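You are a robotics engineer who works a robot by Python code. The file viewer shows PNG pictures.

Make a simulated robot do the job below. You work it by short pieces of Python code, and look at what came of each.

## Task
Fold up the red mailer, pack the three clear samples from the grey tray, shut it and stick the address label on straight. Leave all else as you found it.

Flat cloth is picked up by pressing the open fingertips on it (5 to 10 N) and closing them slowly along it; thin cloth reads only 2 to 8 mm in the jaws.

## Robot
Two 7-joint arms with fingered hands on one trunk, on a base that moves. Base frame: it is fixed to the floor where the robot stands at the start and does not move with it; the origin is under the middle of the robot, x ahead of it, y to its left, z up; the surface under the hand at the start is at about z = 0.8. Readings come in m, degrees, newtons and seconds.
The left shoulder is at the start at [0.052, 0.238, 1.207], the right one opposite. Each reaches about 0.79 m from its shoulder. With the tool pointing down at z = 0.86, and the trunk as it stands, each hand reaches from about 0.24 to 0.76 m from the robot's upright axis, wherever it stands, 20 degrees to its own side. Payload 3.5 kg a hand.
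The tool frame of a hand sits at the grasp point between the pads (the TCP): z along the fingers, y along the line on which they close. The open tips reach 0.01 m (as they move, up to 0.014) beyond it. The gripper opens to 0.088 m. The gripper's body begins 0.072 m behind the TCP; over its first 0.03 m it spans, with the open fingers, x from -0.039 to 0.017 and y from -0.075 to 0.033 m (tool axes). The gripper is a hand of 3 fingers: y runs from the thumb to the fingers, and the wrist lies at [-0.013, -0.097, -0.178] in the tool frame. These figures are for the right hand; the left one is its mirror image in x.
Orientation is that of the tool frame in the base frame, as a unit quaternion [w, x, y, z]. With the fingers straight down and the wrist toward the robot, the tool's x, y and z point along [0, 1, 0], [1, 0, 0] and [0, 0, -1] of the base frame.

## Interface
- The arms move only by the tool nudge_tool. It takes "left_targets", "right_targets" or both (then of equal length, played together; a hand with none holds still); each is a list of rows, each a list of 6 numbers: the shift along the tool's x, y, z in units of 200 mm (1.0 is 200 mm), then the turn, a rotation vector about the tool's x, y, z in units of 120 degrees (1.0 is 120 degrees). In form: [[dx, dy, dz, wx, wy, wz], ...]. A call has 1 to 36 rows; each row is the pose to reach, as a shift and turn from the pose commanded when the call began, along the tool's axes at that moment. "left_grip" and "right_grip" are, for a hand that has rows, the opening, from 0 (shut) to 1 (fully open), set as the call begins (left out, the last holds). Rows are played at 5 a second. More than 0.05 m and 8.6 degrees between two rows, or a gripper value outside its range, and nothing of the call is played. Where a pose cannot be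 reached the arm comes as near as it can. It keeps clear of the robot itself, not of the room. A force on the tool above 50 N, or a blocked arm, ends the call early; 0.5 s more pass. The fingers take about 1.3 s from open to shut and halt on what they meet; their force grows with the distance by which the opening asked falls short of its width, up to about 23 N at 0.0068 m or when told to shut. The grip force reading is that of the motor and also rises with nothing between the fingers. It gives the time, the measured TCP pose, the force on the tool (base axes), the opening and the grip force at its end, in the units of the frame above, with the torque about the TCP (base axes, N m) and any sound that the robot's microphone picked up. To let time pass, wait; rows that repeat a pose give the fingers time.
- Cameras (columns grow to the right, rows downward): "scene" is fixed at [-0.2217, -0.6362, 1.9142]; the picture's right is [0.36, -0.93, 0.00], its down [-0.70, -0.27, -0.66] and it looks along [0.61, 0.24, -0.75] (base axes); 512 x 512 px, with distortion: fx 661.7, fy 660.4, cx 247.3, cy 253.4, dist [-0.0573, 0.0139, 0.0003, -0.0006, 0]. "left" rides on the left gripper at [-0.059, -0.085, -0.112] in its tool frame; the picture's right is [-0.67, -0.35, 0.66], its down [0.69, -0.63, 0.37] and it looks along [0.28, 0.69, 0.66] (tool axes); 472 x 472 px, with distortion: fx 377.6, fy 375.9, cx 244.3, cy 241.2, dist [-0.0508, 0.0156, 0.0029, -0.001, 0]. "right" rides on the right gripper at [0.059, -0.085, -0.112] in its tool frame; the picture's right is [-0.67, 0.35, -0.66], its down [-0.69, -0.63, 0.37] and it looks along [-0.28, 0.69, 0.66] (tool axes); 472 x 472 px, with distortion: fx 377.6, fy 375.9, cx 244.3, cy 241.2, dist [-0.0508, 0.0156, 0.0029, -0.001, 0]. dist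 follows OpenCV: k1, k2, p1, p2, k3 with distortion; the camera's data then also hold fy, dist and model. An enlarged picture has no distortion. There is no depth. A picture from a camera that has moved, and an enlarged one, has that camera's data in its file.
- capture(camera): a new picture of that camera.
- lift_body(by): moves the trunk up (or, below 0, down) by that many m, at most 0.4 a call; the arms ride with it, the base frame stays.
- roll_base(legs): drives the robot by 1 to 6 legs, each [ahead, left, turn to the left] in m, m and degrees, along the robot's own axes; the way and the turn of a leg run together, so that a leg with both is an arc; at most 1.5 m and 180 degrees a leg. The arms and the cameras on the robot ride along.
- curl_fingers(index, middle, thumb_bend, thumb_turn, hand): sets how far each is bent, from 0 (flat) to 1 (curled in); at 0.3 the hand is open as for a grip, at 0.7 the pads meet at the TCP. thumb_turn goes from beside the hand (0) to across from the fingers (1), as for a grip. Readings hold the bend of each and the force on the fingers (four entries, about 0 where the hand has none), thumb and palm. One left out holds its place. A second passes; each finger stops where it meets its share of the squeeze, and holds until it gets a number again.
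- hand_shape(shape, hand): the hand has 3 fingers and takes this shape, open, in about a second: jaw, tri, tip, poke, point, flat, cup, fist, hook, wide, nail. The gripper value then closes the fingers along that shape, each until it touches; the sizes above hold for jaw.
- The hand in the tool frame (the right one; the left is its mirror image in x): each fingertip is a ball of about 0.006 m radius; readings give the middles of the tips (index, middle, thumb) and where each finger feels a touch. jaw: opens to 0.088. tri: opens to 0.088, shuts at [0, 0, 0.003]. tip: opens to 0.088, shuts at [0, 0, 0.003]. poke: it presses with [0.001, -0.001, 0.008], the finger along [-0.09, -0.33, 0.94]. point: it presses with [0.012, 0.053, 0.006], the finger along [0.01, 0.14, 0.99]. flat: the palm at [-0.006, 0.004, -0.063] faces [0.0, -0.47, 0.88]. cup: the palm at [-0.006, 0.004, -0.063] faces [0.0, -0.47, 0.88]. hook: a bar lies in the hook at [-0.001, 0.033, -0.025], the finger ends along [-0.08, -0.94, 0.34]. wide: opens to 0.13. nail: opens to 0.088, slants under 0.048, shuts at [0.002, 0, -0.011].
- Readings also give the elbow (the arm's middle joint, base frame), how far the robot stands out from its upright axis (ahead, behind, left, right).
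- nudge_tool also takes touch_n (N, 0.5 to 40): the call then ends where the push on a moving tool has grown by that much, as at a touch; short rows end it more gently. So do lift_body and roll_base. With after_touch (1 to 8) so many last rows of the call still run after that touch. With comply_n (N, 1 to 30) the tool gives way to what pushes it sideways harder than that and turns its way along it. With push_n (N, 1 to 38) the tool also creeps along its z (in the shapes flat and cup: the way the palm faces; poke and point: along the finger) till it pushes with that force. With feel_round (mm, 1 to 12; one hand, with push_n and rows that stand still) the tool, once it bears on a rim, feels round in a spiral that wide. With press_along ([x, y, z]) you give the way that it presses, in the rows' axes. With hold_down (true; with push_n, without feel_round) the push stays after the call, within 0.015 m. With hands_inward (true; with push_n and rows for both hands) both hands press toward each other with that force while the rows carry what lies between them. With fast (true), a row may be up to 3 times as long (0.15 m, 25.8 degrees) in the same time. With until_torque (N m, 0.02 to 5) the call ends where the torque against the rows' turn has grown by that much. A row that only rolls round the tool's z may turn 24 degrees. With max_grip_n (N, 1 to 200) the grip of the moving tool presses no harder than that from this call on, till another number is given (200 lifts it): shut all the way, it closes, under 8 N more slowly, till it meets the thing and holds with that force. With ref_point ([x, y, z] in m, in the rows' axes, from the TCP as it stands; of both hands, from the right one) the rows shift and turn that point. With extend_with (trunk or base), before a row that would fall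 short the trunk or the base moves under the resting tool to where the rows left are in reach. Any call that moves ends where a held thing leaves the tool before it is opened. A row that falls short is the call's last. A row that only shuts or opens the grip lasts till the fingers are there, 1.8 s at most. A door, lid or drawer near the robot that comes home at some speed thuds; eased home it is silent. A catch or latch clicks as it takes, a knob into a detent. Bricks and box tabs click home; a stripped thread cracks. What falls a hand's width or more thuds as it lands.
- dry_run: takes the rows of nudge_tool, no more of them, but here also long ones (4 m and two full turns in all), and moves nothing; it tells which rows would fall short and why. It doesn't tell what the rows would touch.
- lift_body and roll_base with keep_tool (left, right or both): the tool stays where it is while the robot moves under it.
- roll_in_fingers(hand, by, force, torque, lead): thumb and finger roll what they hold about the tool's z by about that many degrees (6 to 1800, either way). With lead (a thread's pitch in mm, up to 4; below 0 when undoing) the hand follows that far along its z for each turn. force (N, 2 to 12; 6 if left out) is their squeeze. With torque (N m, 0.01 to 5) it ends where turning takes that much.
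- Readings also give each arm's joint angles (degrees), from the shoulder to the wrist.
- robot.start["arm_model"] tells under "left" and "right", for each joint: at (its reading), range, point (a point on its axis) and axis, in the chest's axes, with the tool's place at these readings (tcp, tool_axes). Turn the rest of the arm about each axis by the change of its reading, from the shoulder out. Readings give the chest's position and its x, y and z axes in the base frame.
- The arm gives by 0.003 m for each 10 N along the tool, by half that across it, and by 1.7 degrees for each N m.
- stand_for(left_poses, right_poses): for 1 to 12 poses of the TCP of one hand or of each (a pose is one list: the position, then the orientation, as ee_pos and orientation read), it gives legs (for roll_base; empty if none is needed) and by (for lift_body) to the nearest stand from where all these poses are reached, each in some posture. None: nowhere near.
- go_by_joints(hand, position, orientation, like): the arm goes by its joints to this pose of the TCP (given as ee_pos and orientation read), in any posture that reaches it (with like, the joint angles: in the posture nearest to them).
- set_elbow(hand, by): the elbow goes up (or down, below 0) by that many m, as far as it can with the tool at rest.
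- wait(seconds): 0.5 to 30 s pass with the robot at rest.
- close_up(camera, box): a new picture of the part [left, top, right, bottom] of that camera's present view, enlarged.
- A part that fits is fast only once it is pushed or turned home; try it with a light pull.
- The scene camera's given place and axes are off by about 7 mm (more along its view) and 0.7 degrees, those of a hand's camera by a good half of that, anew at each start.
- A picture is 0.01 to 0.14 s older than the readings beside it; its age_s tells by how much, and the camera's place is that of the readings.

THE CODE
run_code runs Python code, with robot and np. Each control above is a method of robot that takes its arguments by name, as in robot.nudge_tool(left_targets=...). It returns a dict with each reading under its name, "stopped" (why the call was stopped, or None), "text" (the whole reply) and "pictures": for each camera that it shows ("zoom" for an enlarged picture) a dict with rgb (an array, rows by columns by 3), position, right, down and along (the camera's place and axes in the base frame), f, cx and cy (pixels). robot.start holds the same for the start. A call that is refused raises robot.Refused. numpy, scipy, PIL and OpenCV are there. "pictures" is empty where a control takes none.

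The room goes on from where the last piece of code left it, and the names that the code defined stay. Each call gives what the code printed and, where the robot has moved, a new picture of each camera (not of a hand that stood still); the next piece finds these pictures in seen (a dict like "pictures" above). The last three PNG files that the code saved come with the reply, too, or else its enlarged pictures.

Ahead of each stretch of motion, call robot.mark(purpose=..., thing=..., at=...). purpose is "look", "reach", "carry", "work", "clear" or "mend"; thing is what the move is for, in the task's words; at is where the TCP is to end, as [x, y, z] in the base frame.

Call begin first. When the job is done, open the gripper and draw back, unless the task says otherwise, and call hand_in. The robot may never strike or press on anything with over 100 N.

Request:
begin()

```text
The code runs in /workdir/runs/start0.
time_s: 0.0
left_ee_pos: [0.4888, -0.0068, 1.0665]
left_orientation: [-0.002, 0.707, 0.707, 0.0]
left_ft_force: [0.3, -0.1, 0.0]
left_ft_torque: [0.03, -0.02, 0.0]
left_opening: 0.0875
left_gripper_force: 0.0
left_shape: jaw
left_bend: [0.3, 0.3, 0.3, 0.97]
left_finger forces: [0.0, 0.0, 0.2, 0.0, 0.0, 0.0]
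left_fingertips: [[-0.0047, 0.0497, 0.003], [0.009, 0.0501, 0.0036], [0.0003, -0.0503, 0.0011]]
left_joint angles: [54.1, -11.8, -15.2, 102.9, 56.9, -160.2, 96.8]
left_elbow: [0.2624, 0.1312, 1.0172]
right_ee_pos: [0.3274, -0.4565, 0.9676]
right_orientation: [0.0, 0.707, 0.707, -0.001]
right_ft_force: [0.6, -0.6, 0.0]
right_ft_torque: [-0.01, -0.06, 0.01]
right_opening: 0.0874
right_gripper_force: 0.1
right_shape: jaw
right_bend: [0.3, 0.3, 0.3, 0.97]
right_finger forces: [0.1, 0.1, 0.0, 0.0, 0.0, 0.0]
right_fingertips: [[0.0052, 0.0491, 0.002], [-0.0084, 0.0496, 0.0023], [-0.0001, -0.0498, 0.0009]]
right_joint angles: [-59.6, 89.0, 42.4, 126.2, 76.5, -42.4, 44.3]
right_elbow: [-0.0336, -0.5353, 1.2504]
trunk travel left (down, up): [-0.278, 0.176]
robot x, y, heading: [0.0032, 0.002, 0.1]
stands out: [0.552, 0.23, 0.313, 0.597]
chest position: [-0.0035, -0.0025, 1.2025]
chest axes: [[0.9964, 0.0002, -0.0853], [0.0, 1.0, 0.002], [0.0853, -0.002, 0.9963]]
at 0 s; pictures: scene, right, left
```

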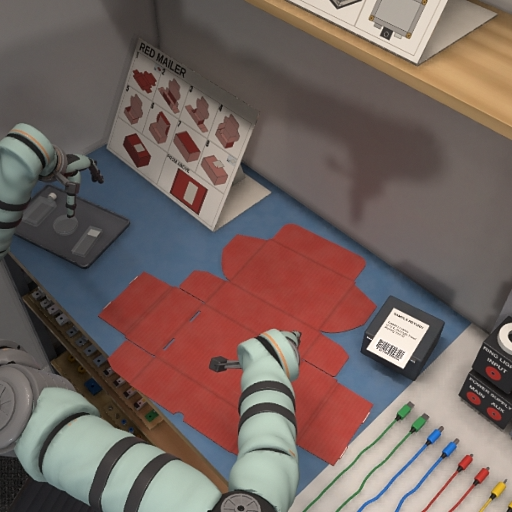

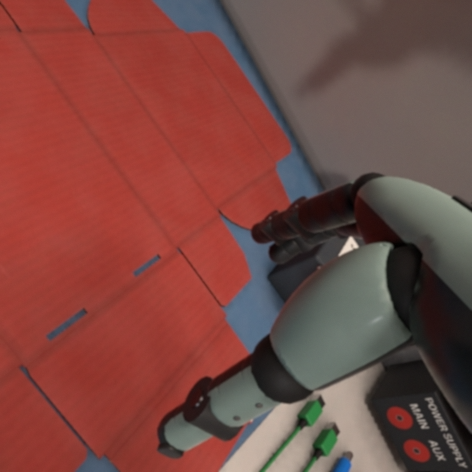

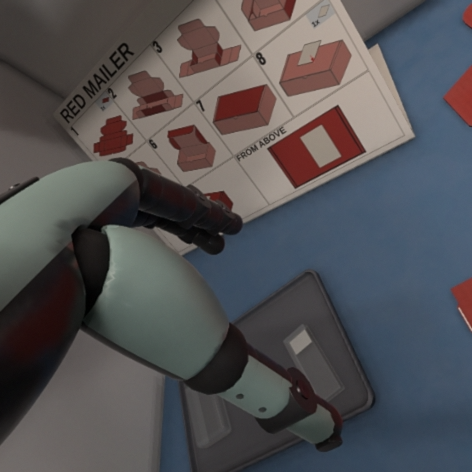

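```python
from PIL import Image
import cv2
print(robot.start.keys())
def save(p,name):
    Image.fromarray(np.asarray(p['rgb']).astype(np.uint8)).save(name)
z=robot.close_up(camera='scene',box=[95,30,275,230])
print(z['pictures'].keys(), {k:v for k,v in z['pictures']['zoom'].items() if k!='rgb'}, z['pictures']['zoom']['rgb'].shape)
save(z['pictures']['zoom'],'card.png')
z=robot.close_up(camera='left',box=[50,0,420,260])
save(z['pictures']['zoom'],'card2.png')
z=robot.close_up(camera='scene',box=[80,200,400,500])
save(z['pictures']['zoom'],'blank.png')
print(robot.start['arm_model'])
print({k:v for k,v in robot.start['pictures']['scene'].items() if k!='rgb'})
```

```text
dict_keys(['stopped', 'text', 'time_s', 'left_ee_pos', 'left_orientation', 'left_ft_force', 'left_ft_torque', 'left_opening', 'left_gripper_force', 'left_shape', 'left_bend', 'left_finger forces', 'left_fingertips', 'left_joint angles', 'left_elbow', 'right_ee_pos', 'right_orientation', 'right_ft_force', 'right_ft_torque', 'right_opening', 'right_gripper_force', 'right_shape', 'right_bend', 'right_finger forces', 'right_fingertips', 'right_joint angles', 'right_elbow', 'trunk travel left (down, up)', 'robot x, y, heading', 'stands out', 'chest position', 'chest axes', 'pictures', 'arm_model'])
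dict_keys(['zoom']) {'position': array([-0.2217, -0.6362,  1.9142]), 'right': array([ 0.3614, -0.9324,  0.    ]), 'down': array([-0.7028, -0.2724, -0.6572]), 'along': array([ 0.6128,  0.2375, -0.7537]), 'f': 1673.0, 'cx': 414.9, 'cy': 571.3, 'age_s': 0.082} (512, 512, 3)
{'left': {'at': [54.12, -11.82, -15.17, 102.93, 56.88, -160.17, 96.75], 'range': [[-66.0, 170.0], [-23.0, 147.0], [-147.0, 147.0], [2.0, 144.0], [-164.0, 164.0], [-164.0, 164.0], [-172.0, 172.0]], 'point': [[0.038, 0.1754, 0.0007], [0.0541, 0.2404, 0.0085], [0.1182, 0.2121, -0.0485], [0.2811, 0.1325, -0.1599], [0.3307, 0.0852, -0.0928], [0.3873, 0.0097, 0.0772], [0.424, 0.0096, 0.0363]], 'axis': [[0.0003, -0.9559, -0.2936], [0.5848, -0.238, 0.7755], [-0.7096, 0.3131, 0.6312], [-0.5324, -0.8251, -0.1891], [-0.291, 0.3882, -0.8744], [-0.974, 0.1015, -0.2028], [-0.6682, 0.0023, 0.744]], 'slides': [False, False, False, False, False, False, False], 'tcp': [0.4991, -0.0035, -0.0916], 'tool_axes': [[0.0002, 1.0, -0.0028], [0.9963, 0.0, 0.0859], [0.0859, -0.0028, -0.9963]]}, 'right': {'at': [-59.6, 89.0, 42.41, 126.2, 76.52, -42.44, 44.29], 'range': [[-66.0, 170.0], [-23.0, 147.0], [-147.0, 147.0], [2.0, 144.0], [-164.0, 164.0], [-164.0, 164.0], [-172.0, 172.0]], 'point': [[0.0379, -0.1706, 0.0014], [0.0207, -0.2351, 0.0109], [-0.0037, -0.3212, 0.0228], [-0.0337, -0.5308, 0.0437], [0.0588, -0.5282, 0.0184], [0.2351, -0.4648, -0.0335], [0.2718, -0.465, -0.0744]], 'axis': [[-0.0006, -0.9547, 0.2974], [-0.5074, 0.2566, 0.8226], [-0.2697, -0.954, 0.1313], [0.2621, 0.0585, 0.9633], [0.907, 0.3261, -0.2665], [0.7842, -0.6196, 0.0338], [0.6681, -0.0023, -0.7441]], 'slides': [False, False, False, False, False, False, False], 'tcp': [0.3468, -0.4527, -0.2024], 'tool_axes': [[-0.0001, 1.0, -0.0033], [0.9963, 0.0004, 0.0857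], [0.0857, -0.0033, -0.9963]]}}
{'position': array([-0.2217, -0.6362,  1.9142]), 'right': array([ 0.3614, -0.9324,  0.    ]), 'down': array([-0.7028, -0.2724, -0.6572]), 'along': array([ 0.6128,  0.2375, -0.7537]), 'f': 661.7, 'cx': 247.3, 'cy': 253.4, 'fy': 660.4, 'dist': array([-0.0573,  0.0139,  0.0003, -0.0006,  0.    ]), 'model': 'radial', 'age_s': 0.082}
at 0 s; pictures: card.png, card2.png, blank.png
```

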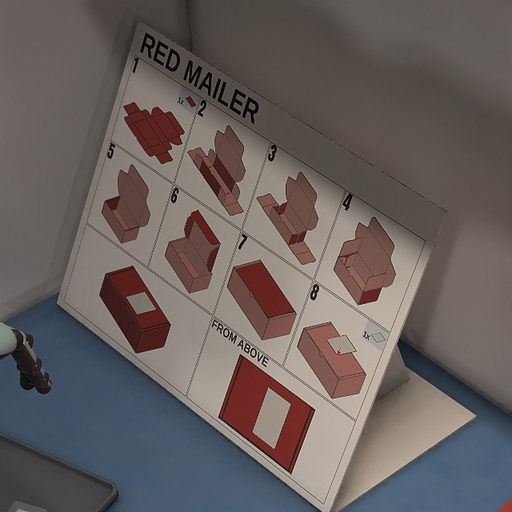

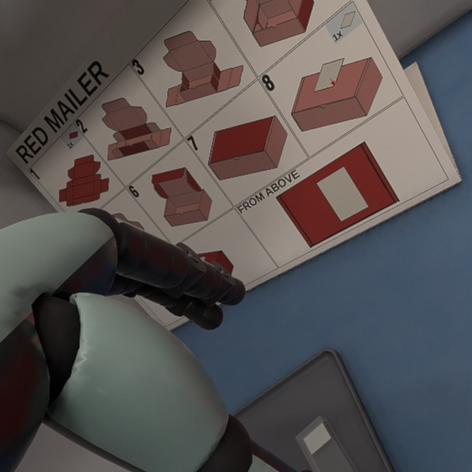

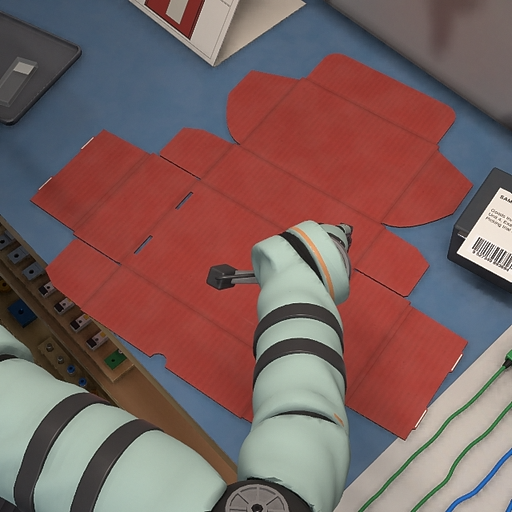

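```python
def zoom(cam,box,name=None):
    z=robot.close_up(camera=cam,box=box)['pictures']['zoom']
    if name: save(z,name)
    return z
a=zoom('scene',[115,50,200,135]);b=zoom('scene',[165,85,250,170]);c=zoom('scene',[115,95,200,180]);d=zoom('scene',[155,130,240,215])
im=np.vstack([np.hstack([a['rgb'],b['rgb']]),np.hstack([c['rgb'],d['rgb']])]);Image.fromarray(im).save('c1.png')
a=zoom('left',[80,60,200,180]);b=zoom('left',[160,0,280,120]);c=zoom('left',[230,0,350,120]);d=zoom('left',[250,90,370,210])
im=np.vstack([np.hstack([a['rgb'],b['rgb']]),np.hstack([c['rgb'],d['rgb']])]);Image.fromarray(im).save('c2.png')
a=zoom('scene',[10,170,140,300]);b=zoom('scene',[350,285,460,395]);c=zoom('left',[180,260,392,472]);d=zoom('right',[220,180,400,360])
c['rgb']=cv2.resize(c['rgb'],(512,512));d['rgb']=cv2.resize(d['rgb'],(512,512))
im=np.vstack([np.hstack([a['rgb'],b['rgb']]),np.hstack([c['rgb'],d['rgb']])]);Image.fromarray(im).save('c3.png')
```

```text
at 0 s; pictures: c1.png, c2.png, c3.png
```

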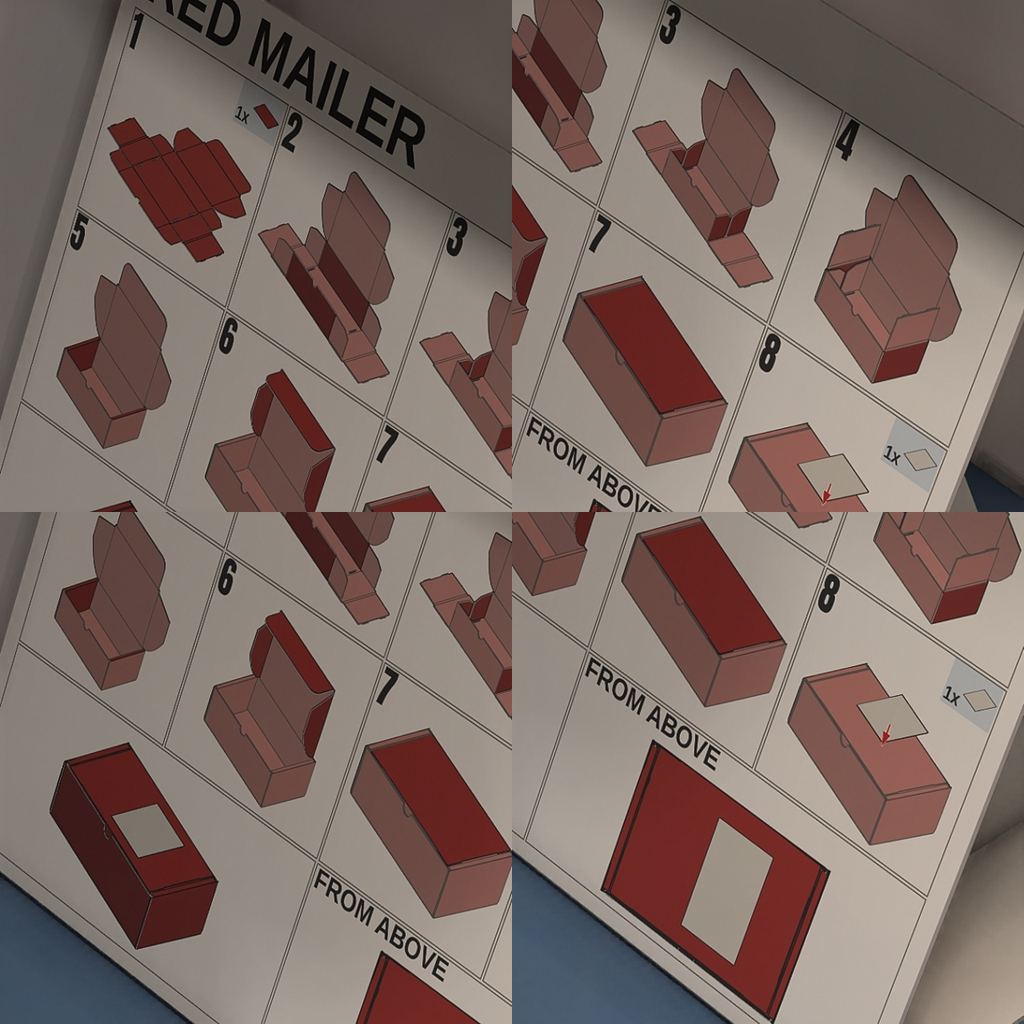

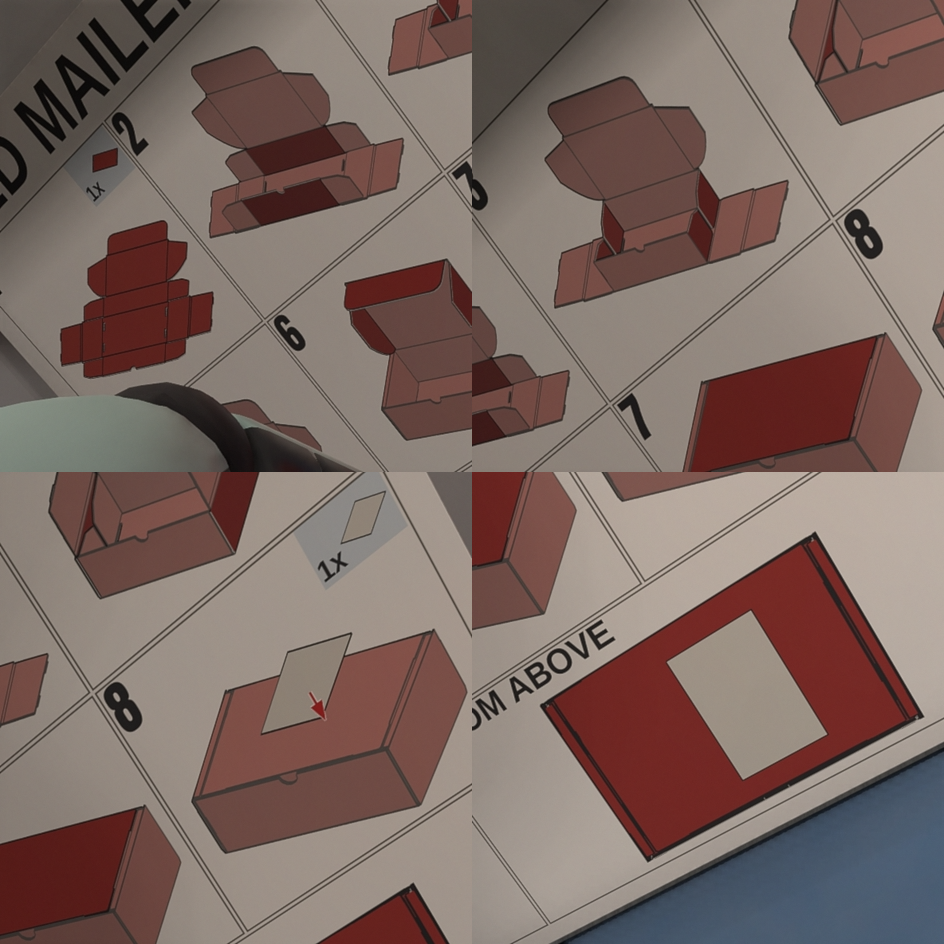

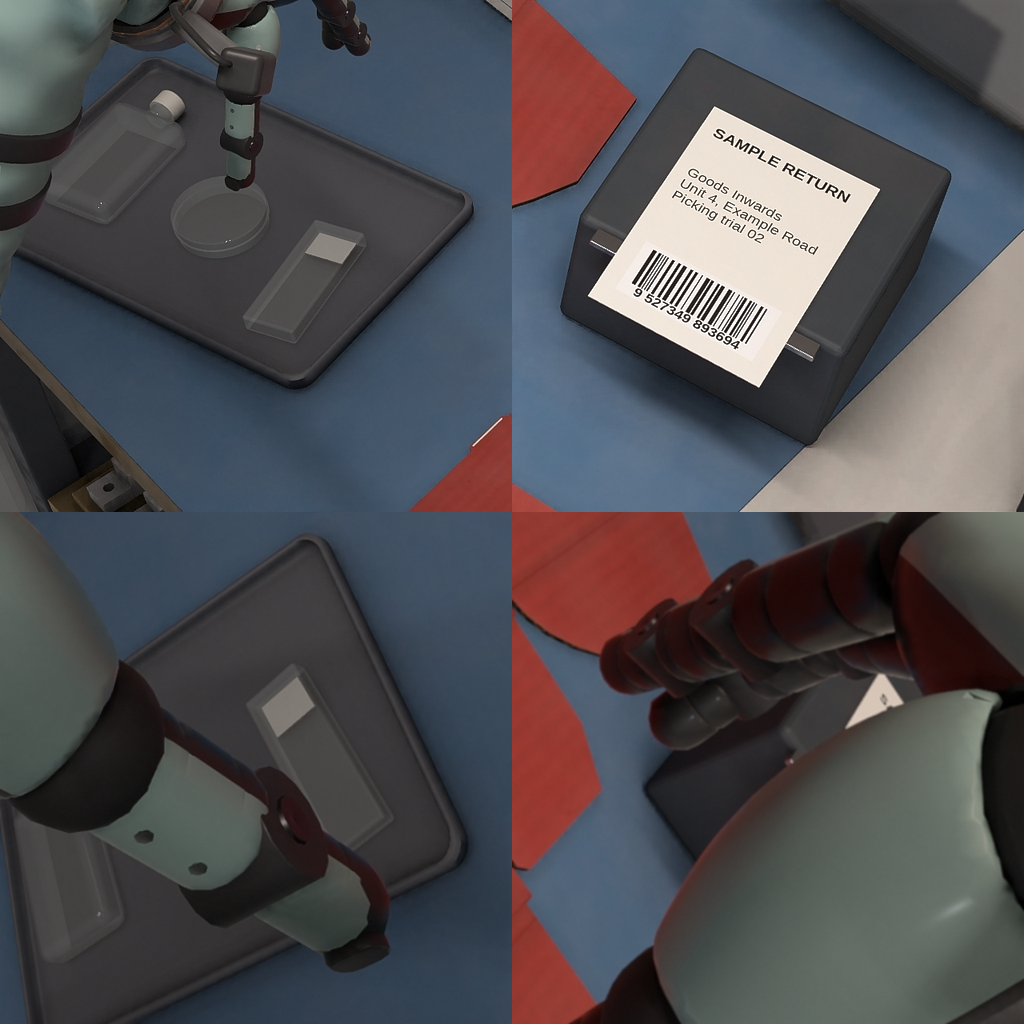

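```python
from scipy.spatial.transform import Rotation as Rot
from PIL import ImageDraw
def Kd(p):
    f=p['f'];fy=p.get('fy',f)
    return np.array([[f,0,p['cx']],[0,fy,p['cy']],[0,0,1.]]), np.array(p.get('dist',np.zeros(5)),float)
def Rc(p): return np.array([p['right'],p['down'],p['along']],float)
def proj(p,X):
    X=np.atleast_2d(np.array(X,float)); Xc=(X-np.array(p['position']))@Rc(p).T
    K,d=Kd(p); x=Xc[:,0]/Xc[:,2];y=Xc[:,1]/Xc[:,2]; r2=x*x+y*y
    k=1+d[0]*r2+d[1]*r2*r2+d[4]*r2**3
    xd=x*k+2*d[2]*x*y+d[3]*(r2+2*x*x); yd=y*k+d[2]*(r2+2*y*y)+2*d[3]*x*y
    uv=np.stack([K[0,0]*xd+K[0,2],K[1,1]*yd+K[1,2]],1)
    uv[Xc[:,2]<=0]=-1e4
    return uv
def ray(p,uv):
    K,d=Kd(p); n=cv2.undistortPoints(np.array(uv,float).reshape(-1,1,2),K,d).reshape(-1,2)
    v=np.c_[n,np.ones(len(n))]@Rc(p); return v/np.linalg.norm(v,axis=1,keepdims=True)
def onz(p,uv,z):
    v=ray(p,uv);o=np.array(p['position']); return o+v*((z-o[2])/v[:,2:3])
def tri(obs):
    A=np.zeros((3,3));b=np.zeros(3)
    for p,uv in obs:
        v=ray(p,uv)[0];M=np.eye(3)-np.outer(v,v);A+=M;b+=M@np.array(p['position'])
    X=np.linalg.solve(A,b); return X,[np.round(proj(p,X)[0]-uv,1) for p,uv in obs]
def ortho(p,z,x0,x1,y0,y1,res,grid=0.05):
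    xs=np.arange(x1,x0,-res);ys=np.arange(y1,y0,-res)
    X,Y=np.meshgrid(xs,ys,indexing='ij')
    uv=proj(p,np.c_[X.ravel(),Y.ravel(),np.full(X.size,z)]).reshape(X.shape+(2,)).astype(np.float32)
    im=cv2.remap(np.asarray(p['rgb']),uv[...,0],uv[...,1],cv2.INTER_CUBIC)
    im=Image.fromarray(im);d=ImageDraw.Draw(im,'RGBA')
    if grid:
        for x in np.arange(np.ceil(x0/grid)*grid,x1,grid):
            r=(x1-x)/res;d.line([(0,r),(im.width,r)],fill=(255,255,0,60));d.text((2,r),'%.2f'%x,fill=(255,255,0,255))
        for y in np.arange(np.ceil(y0/grid)*grid,y1,grid):
            c=(y1-y)/res;d.line([(c,0),(c,im.height)],fill=(255,255,0,60));d.text((c+2,2),'%.2f'%y,fill=(255,255,0,255))
    return im
S0=robot.start['pictures']
zs=zoom('scene',[0,120,460,500])
ortho(zs,0.8,0.1,0.85,-0.85,0.2,0.001).save('o1.png')
ortho(S0['right'],0.8,0.15,0.75,-0.75,-0.05,0.0007).save('o2.png')
ortho(S0['left'],0.8,0.3,0.9,-0.3,0.3,0.0007).save('o3.png')
```

```text
at 0 s; pictures: o1.png, o2.png, o3.png
```

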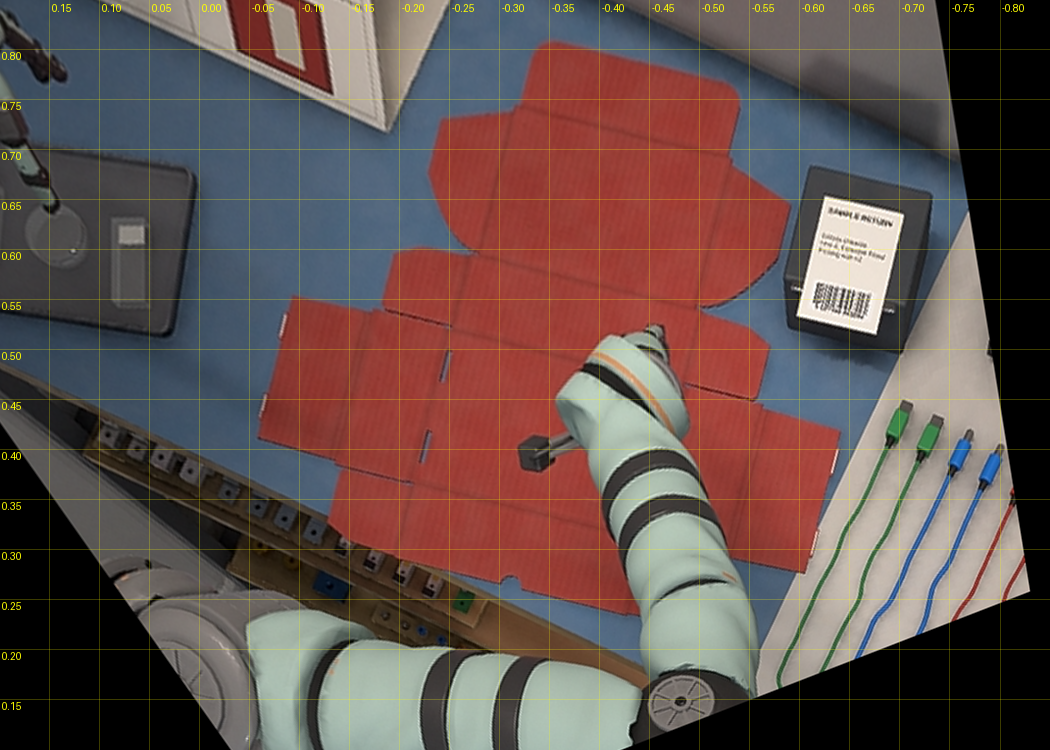

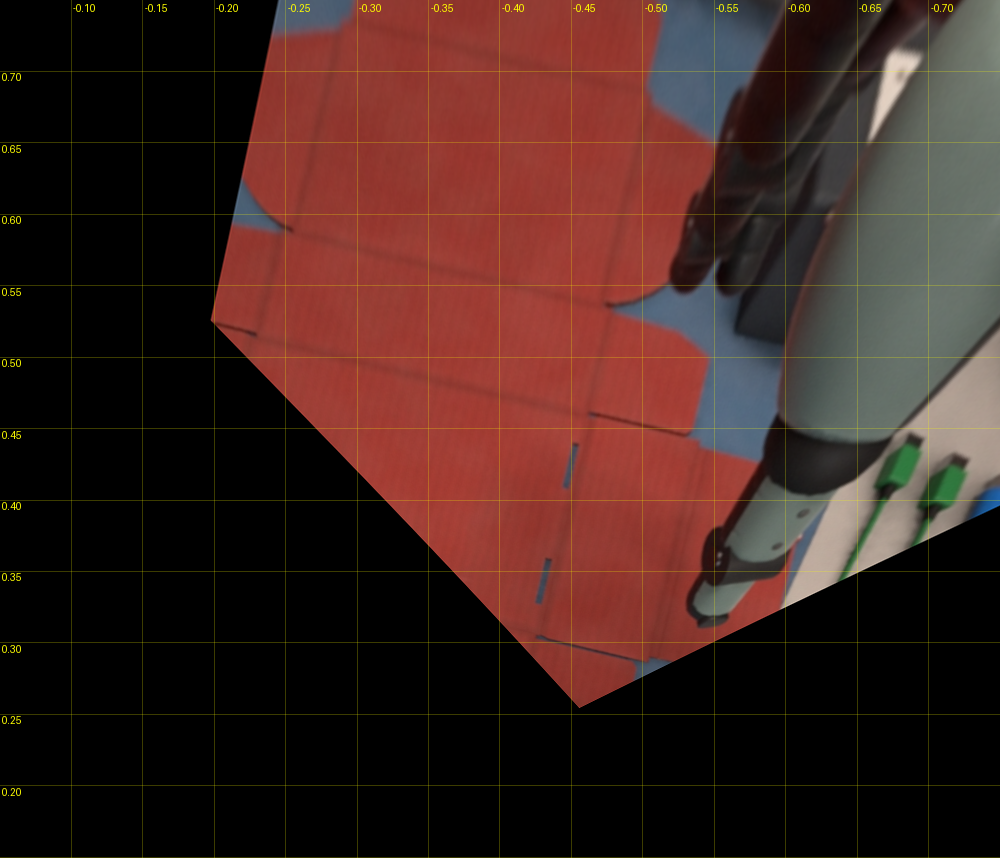

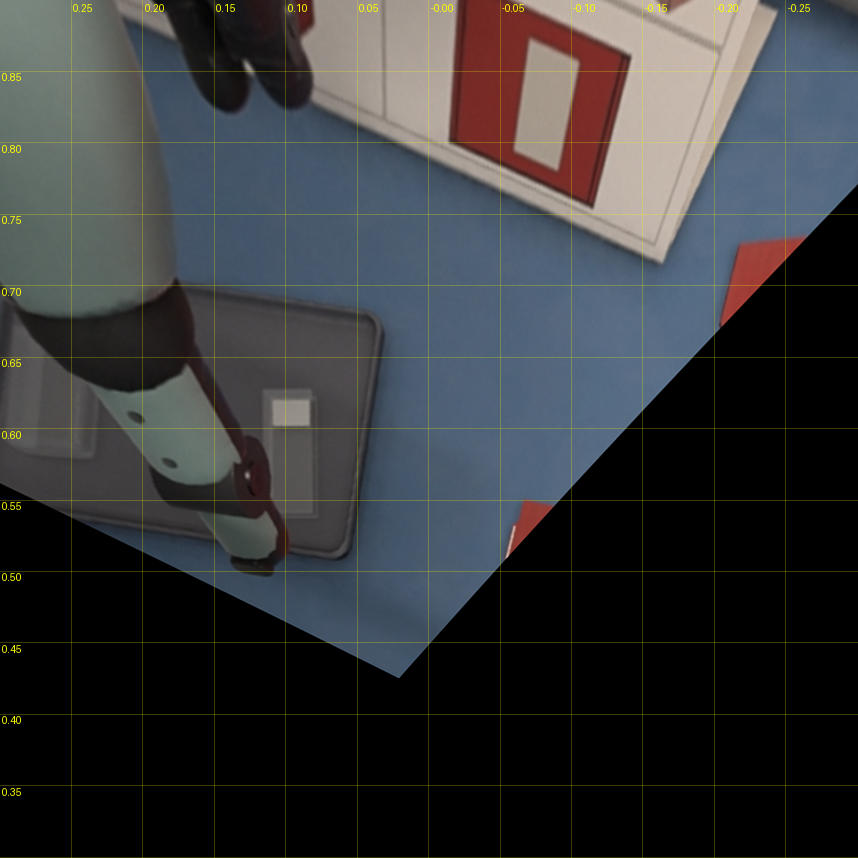

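```python
def quad(ims,name):
    ims=[cv2.resize(np.asarray(i['rgb'] if isinstance(i,dict) else i),(512,512),interpolation=cv2.INTER_CUBIC) for i in ims]
    while len(ims)%2: ims.append(np.zeros((512,512,3),np.uint8))
    rows=[np.hstack(ims[i:i+2]) for i in range(0,len(ims),2)]
    Image.fromarray(np.vstack(rows)).save(name)
quad([zoom('scene',[90,260,180,350]),zoom('scene',[95,330,185,420]),zoom('scene',[160,380,250,470]),zoom('scene',[290,380,380,470])],'q1.png')
quad([zoom('scene',[170,225,260,315]),zoom('scene',[260,210,380,330]),zoom('scene',[295,290,385,380]),zoom('scene',[0,250,240,490])],'q2.png')
quad([zoom('right',[130,190,270,330]),zoom('right',[10,330,150,470]),zoom('right',[170,20,310,160]),zoom('left',[392,250,472,330])],'q3.png')
```

```text
at 0 s; pictures: q1.png, q2.png, q3.png
```

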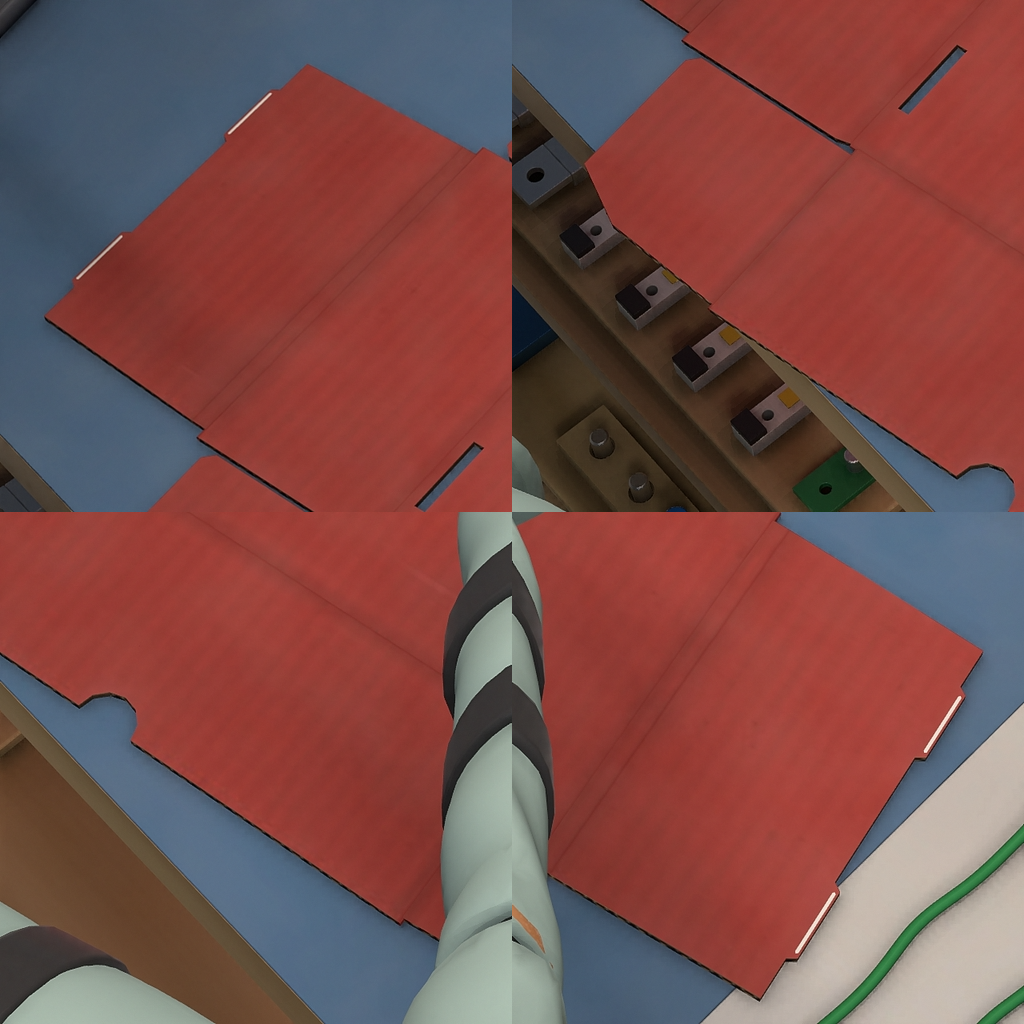

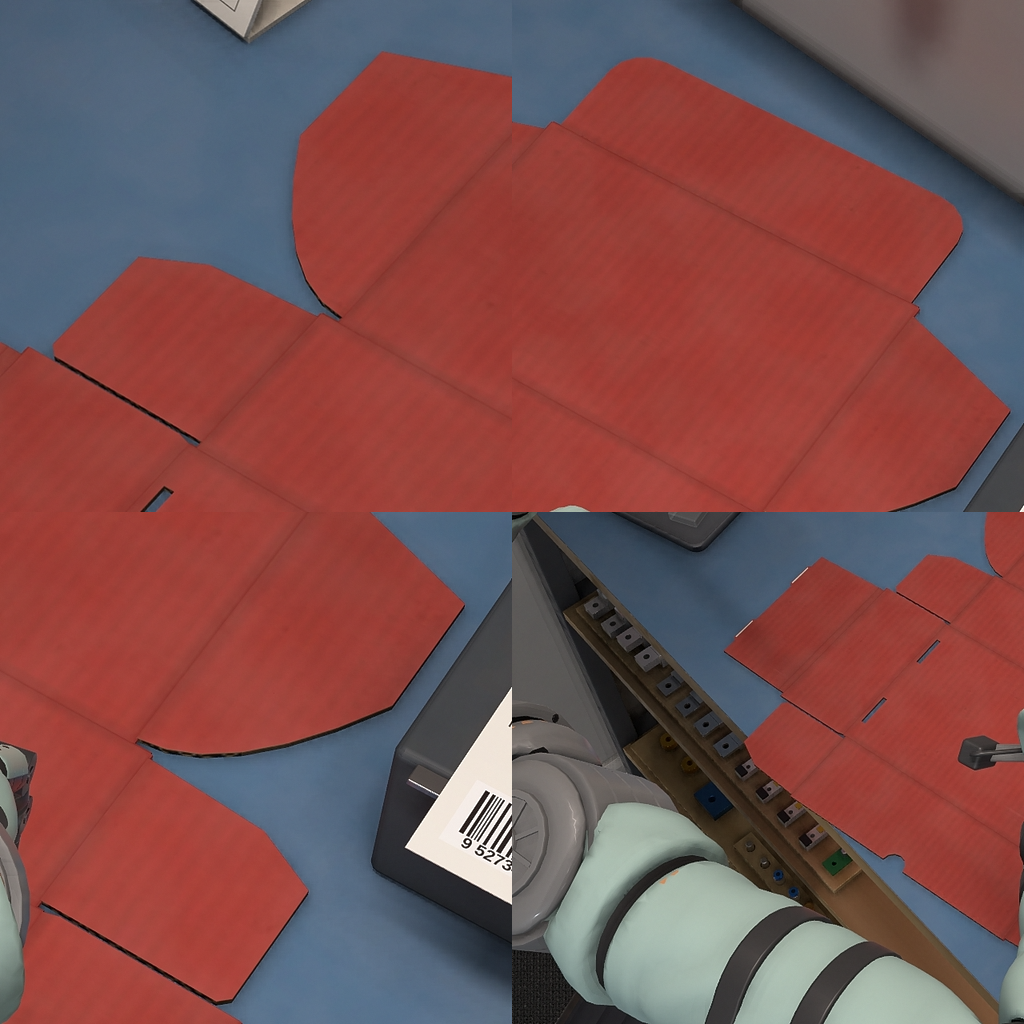

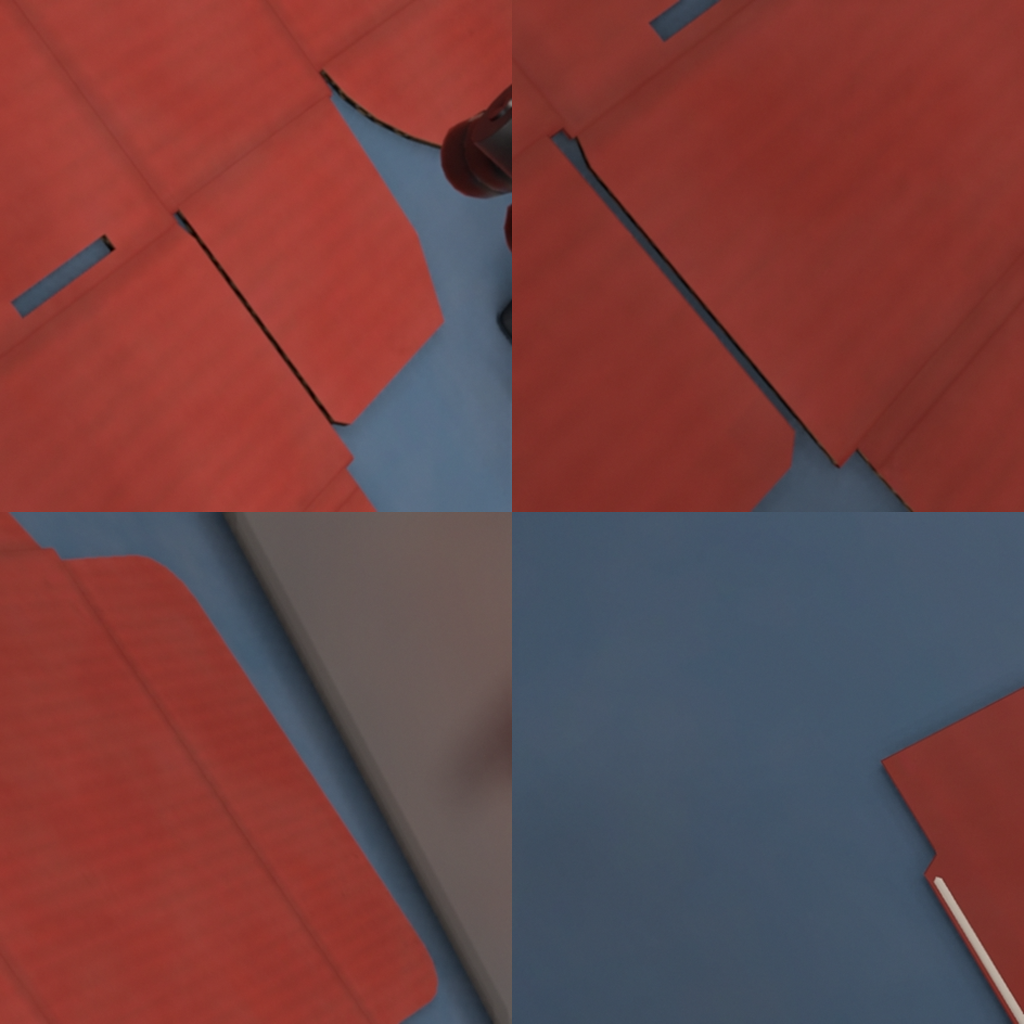

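```python
def tiles(cam,box,size):
    out=[]
    nx=int(np.ceil((box[2]-box[0])/(size*0.92)));ny=int(np.ceil((box[3]-box[1])/(size*0.92)))
    for x in np.linspace(box[0],box[2]-size,nx):
        for y in np.linspace(box[1],box[3]-size,ny):
            out.append(zoom(cam,[int(x),int(y),int(x)+size,int(y)+size]))
    return out
def orthoF(ps,z,O,ang,u0,u1,v0,v1,res,grid=0.05):
    # u: ahead, v: left in frame O,ang
    if isinstance(ps,dict): ps=[ps]
    us=np.arange(u1,u0,-res);vs=np.arange(v1,v0,-res)
    U,V=np.meshgrid(us,vs,indexing='ij');c,s=np.cos(np.radians(ang)),np.sin(np.radians(ang))
    P=np.c_[O[0]+c*U.ravel()-s*V.ravel(),O[1]+s*U.ravel()+c*V.ravel(),np.full(U.size,z)]
    out=np.zeros(U.shape+(3,),np.uint8)
    for p in ps:
        uv=proj(p,P).reshape(U.shape+(2,)).astype(np.float32);h,w=p['rgb'].shape[:2]
        m=(uv[...,0]>1)&(uv[...,0]<w-2)&(uv[...,1]>1)&(uv[...,1]<h-2)
        im=cv2.remap(np.asarray(p['rgb']),uv[...,0],uv[...,1],cv2.INTER_CUBIC);out[m]=im[m]
    im=Image.fromarray(out);d=ImageDraw.Draw(im,'RGBA')
    if grid:
        for x in np.arange(np.ceil(u0/grid)*grid,u1,grid):
            r=(u1-x)/res;d.line([(0,r),(im.width,r)],fill=(255,255,0,45));d.text((2,r),'%.2f'%x,fill=(255,255,0,255))
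        for y in np.arange(np.ceil(v0/grid)*grid,v1,grid):
            cc=(v1-y)/res;d.line([(cc,0),(cc,im.height)],fill=(255,255,0,45));d.text((cc+2,2),'%.2f'%y,fill=(255,255,0,255))
    return im
T0=tiles('scene',[0,120,500,512],110)
TR0=tiles('right',[0,0,472,472],170)
TL0=tiles('left',[100,0,472,472],170)
orthoF(T0,0.802,[0.418,-0.35],-13,-0.2,0.4,-0.35,0.35,0.0005).save('o1.png')
orthoF(TR0,0.802,[0.413,-0.33],-13,-0.2,0.4,-0.35,0.35,0.0005).save('o2.png')
```

```text
at 0 s; pictures: o1.png, o2.png
```

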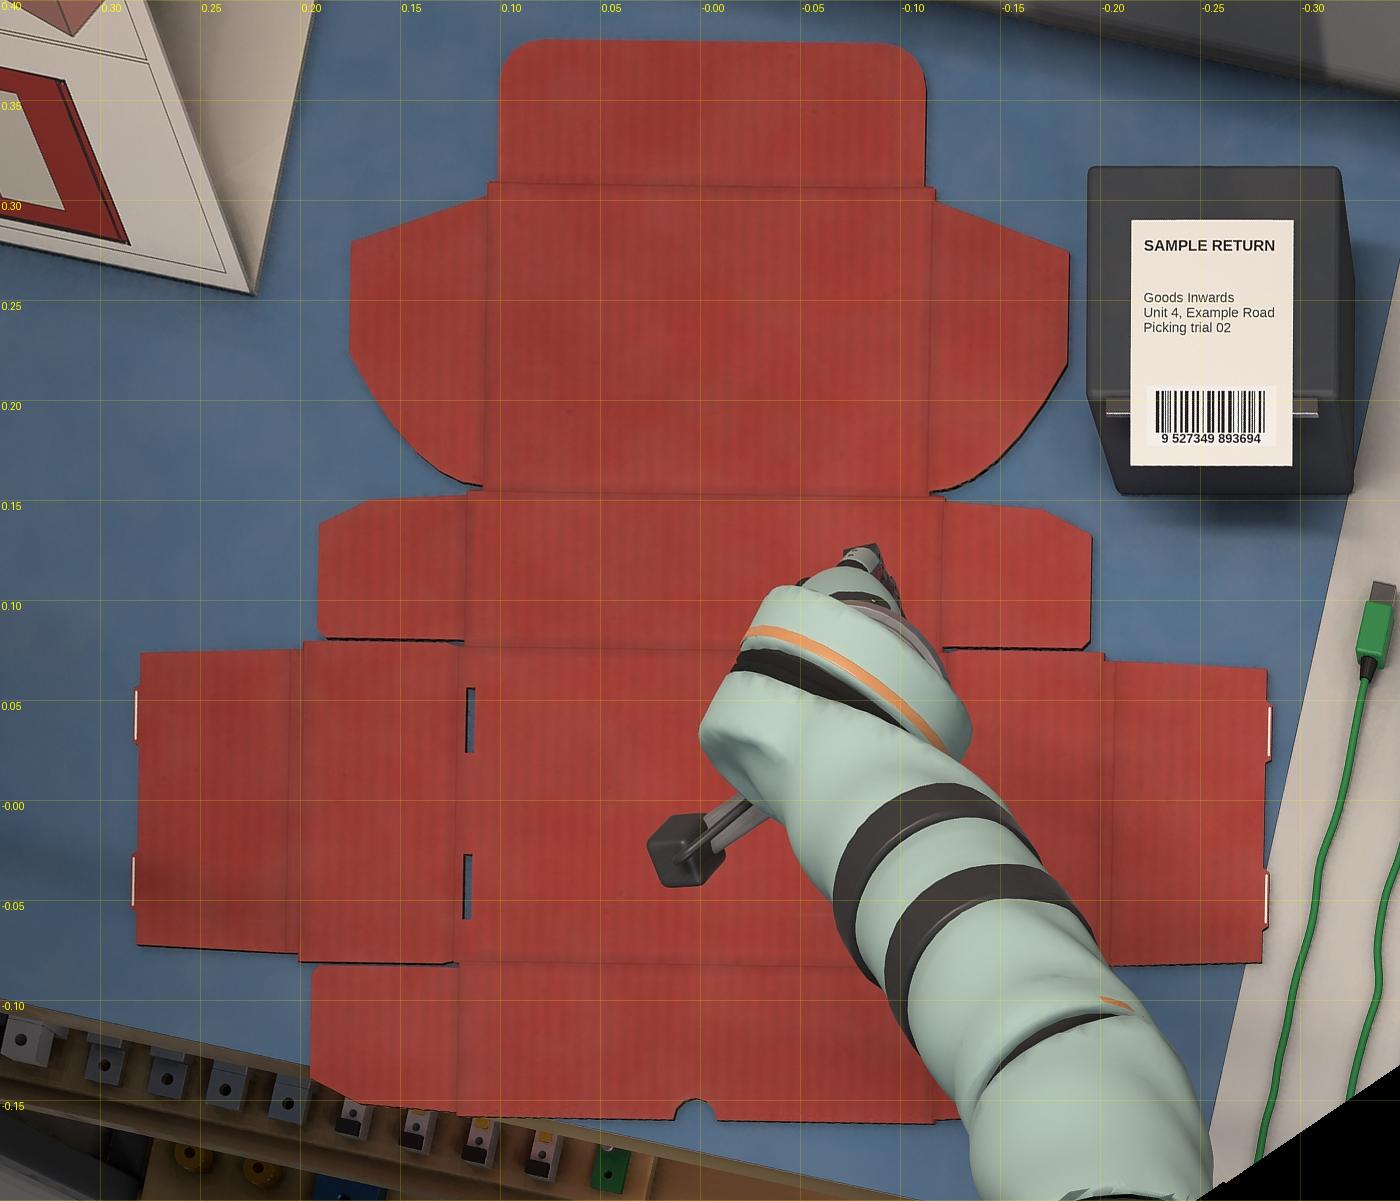

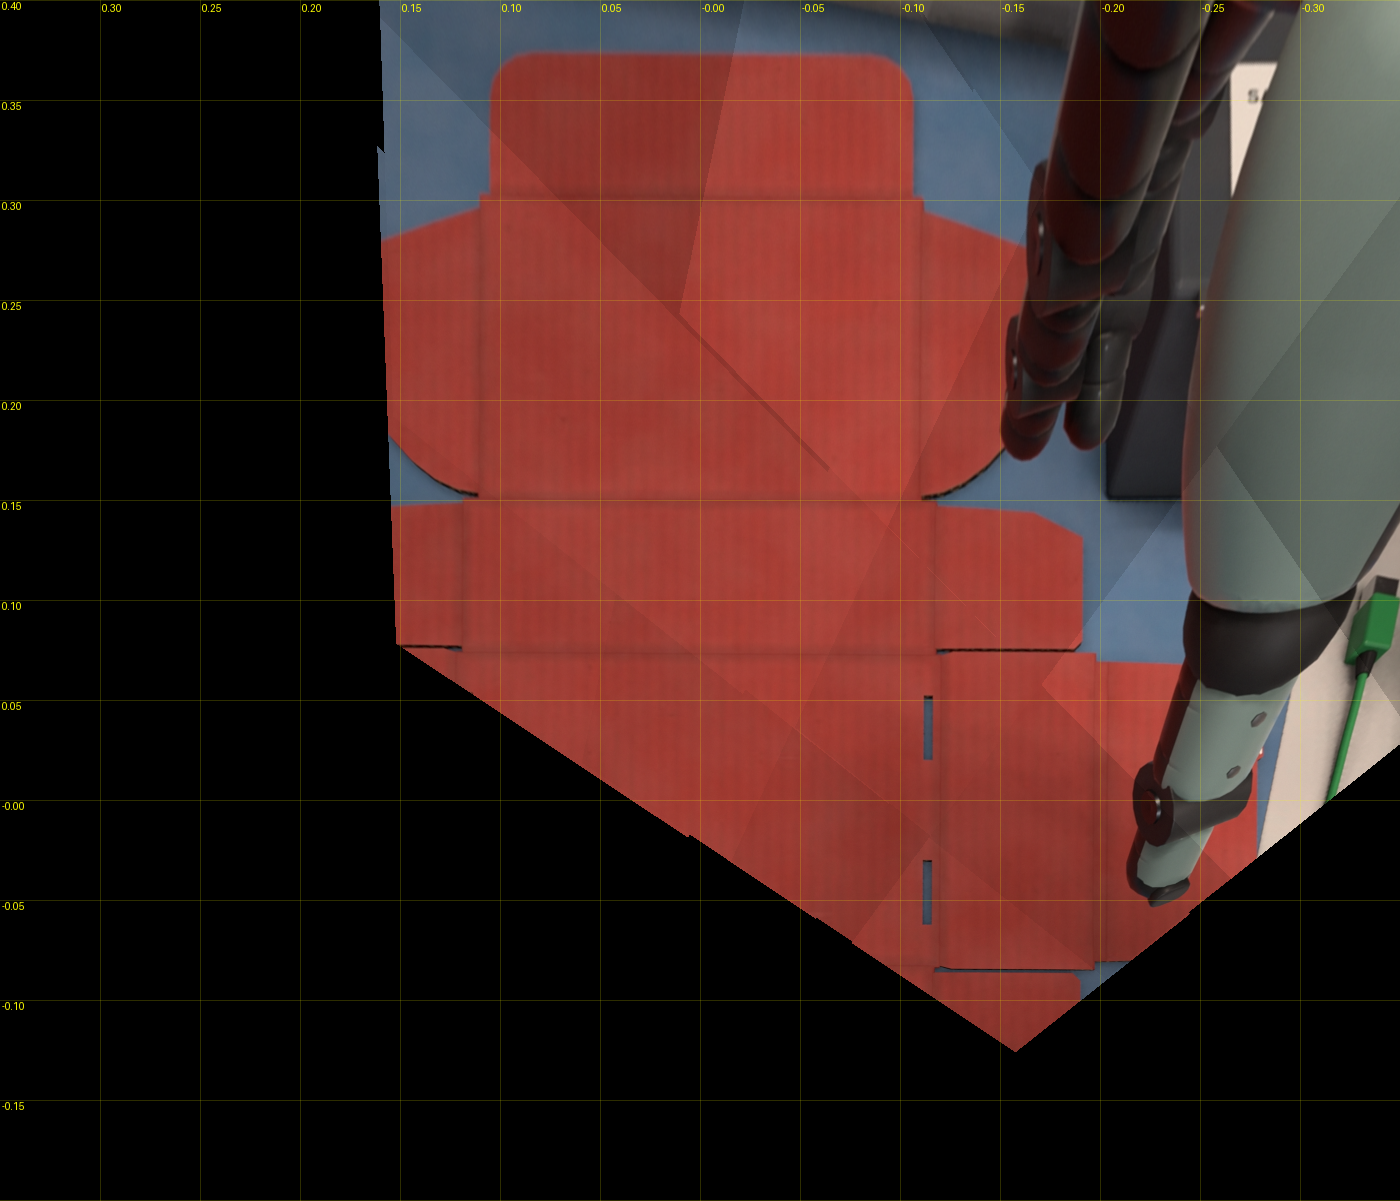

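```python
def q2R(q): return Rot.from_quat([q[1],q[2],q[3],q[0]]).as_matrix()
def R2q(R):
    q=Rot.from_matrix(R).as_quat(); return [q[3],q[0],q[1],q[2]]
ST=dict(robot.start)
def tipsW(st,h): return np.array(st[h+'_ee_pos'])+np.array(st[h+'_fingertips'])@q2R(st[h+'_orientation']).T
def mark_pts(p,X,col=(0,255,0),r=None):
    im=np.ascontiguousarray(p['rgb']).copy()
    for x in np.atleast_2d(X):
        u=proj(p,x)[0]
        if abs(u).max()>5000: continue
        cv2.drawMarker(im,(int(round(u[0])),int(round(u[1]))),col,cv2.MARKER_CROSS,8,1)
        if r: cv2.circle(im,(int(round(u[0])),int(round(u[1]))),int(r*p['f']/((x-p['position'])@p['along'])),col,1)
    return im
a=zoom('scene',[35,140,120,225]);b=zoom('right',[140,370,240,470]);c=zoom('right',[230,180,330,280]);d=zoom('left',[270,370,370,470]);e=zoom('left',[170,175,270,275])
f=zoom('scene',[200,300,310,410])
quad([mark_pts(a,tipsW(ST,'left'),r=0.006),mark_pts(f,np.vstack([tipsW(ST,'right'),S0['right']['position']]),r=0.006),mark_pts(b,tipsW(ST,'right'),r=0.006),mark_pts(c,tipsW(ST,'right'),r=0.006),mark_pts(d,tipsW(ST,'left'),r=0.006),mark_pts(e,tipsW(ST,'left'),r=0.006)],'q1.png')
for zz in [1.2,1.3,1.4]:
    print(zz,onz(S0['scene'],[[245,0],[511,130]],zz).round(3))
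print('wall foot',onz(S0['scene'],[[330,226],[470,322],[105,146]],0.8).round(3))
print('edge',onz(S0['scene'],[[10,255],[225,480]],0.8).round(3))
print(robot.start['text'])
```

```text
1.2 [[ 1.042 -0.141  1.2  ]
 [ 0.79  -0.735  1.2  ]]
1.3 [[ 0.865 -0.21   1.3  ]
 [ 0.648 -0.721  1.3  ]]
1.4 [[ 0.688 -0.28   1.4  ]
 [ 0.507 -0.707  1.4  ]]
wall foot [[ 0.832 -0.434  0.8  ]
 [ 0.675 -0.781  0.8  ]
 [ 0.898  0.197  0.8  ]]
edge [[ 0.487  0.21   0.8  ]
 [ 0.185 -0.437  0.8  ]]
time_s: 0.0
left_ee_pos: [0.4888, -0.0068, 1.0665]
left_orientation: [-0.002, 0.707, 0.707, 0.0]
left_ft_force: [0.3, -0.1, 0.0]
left_ft_torque: [0.03, -0.02, 0.0]
left_opening: 0.0875
left_gripper_force: 0.0
left_shape: jaw
left_bend: [0.3, 0.3, 0.3, 0.97]
left_finger forces: [0.0, 0.0, 0.2, 0.0, 0.0, 0.0]
left_fingertips: [[-0.0047, 0.0497, 0.003], [0.009, 0.0501, 0.0036], [0.0003, -0.0503, 0.0011]]
left_joint angles: [54.1, -11.8, -15.2, 102.9, 56.9, -160.2, 96.8]
left_elbow: [0.2624, 0.1312, 1.0172]
right_ee_pos: [0.3274, -0.4565, 0.9676]
right_orientation: [0.0, 0.707, 0.707, -0.001]
right_ft_force: [0.6, -0.6, 0.0]
right_ft_torque: [-0.01, -0.06, 0.01]
right_opening: 0.0874
right_gripper_force: 0.1
right_shape: jaw
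right_bend: [0.3, 0.3, 0.3, 0.97]
right_finger forces: [0.1, 0.1, 0.0, 0.0, 0.0, 0.0]
right_fingertips: [[0.0052, 0.0491, 0.002], [-0.0084, 0.0496, 0.0023], [-0.0001, -0.0498, 0.0009]]
right_joint angles: [-59.6, 89.0, 42.4, 126.2, 76.5, -42.4, 44.3]
right_elbow: [-0.0336, -0.5353, 1.2504]
trunk travel left (down, up): [-0.278, 0.176]
robot x, y, heading: [0.0032, 0.002, 0.1]
stands out: [0.552, 0.23, 0.313, 0.597]
chest position: [-0.0035, -0.0025, 1.2025]
chest axes: [[0.9964, 0.0002, -0.0853], [0.0, 1.0, 0.002], [0.0853, -0.002, 0.9963]]
at 0 s; pictures: q1.png
```

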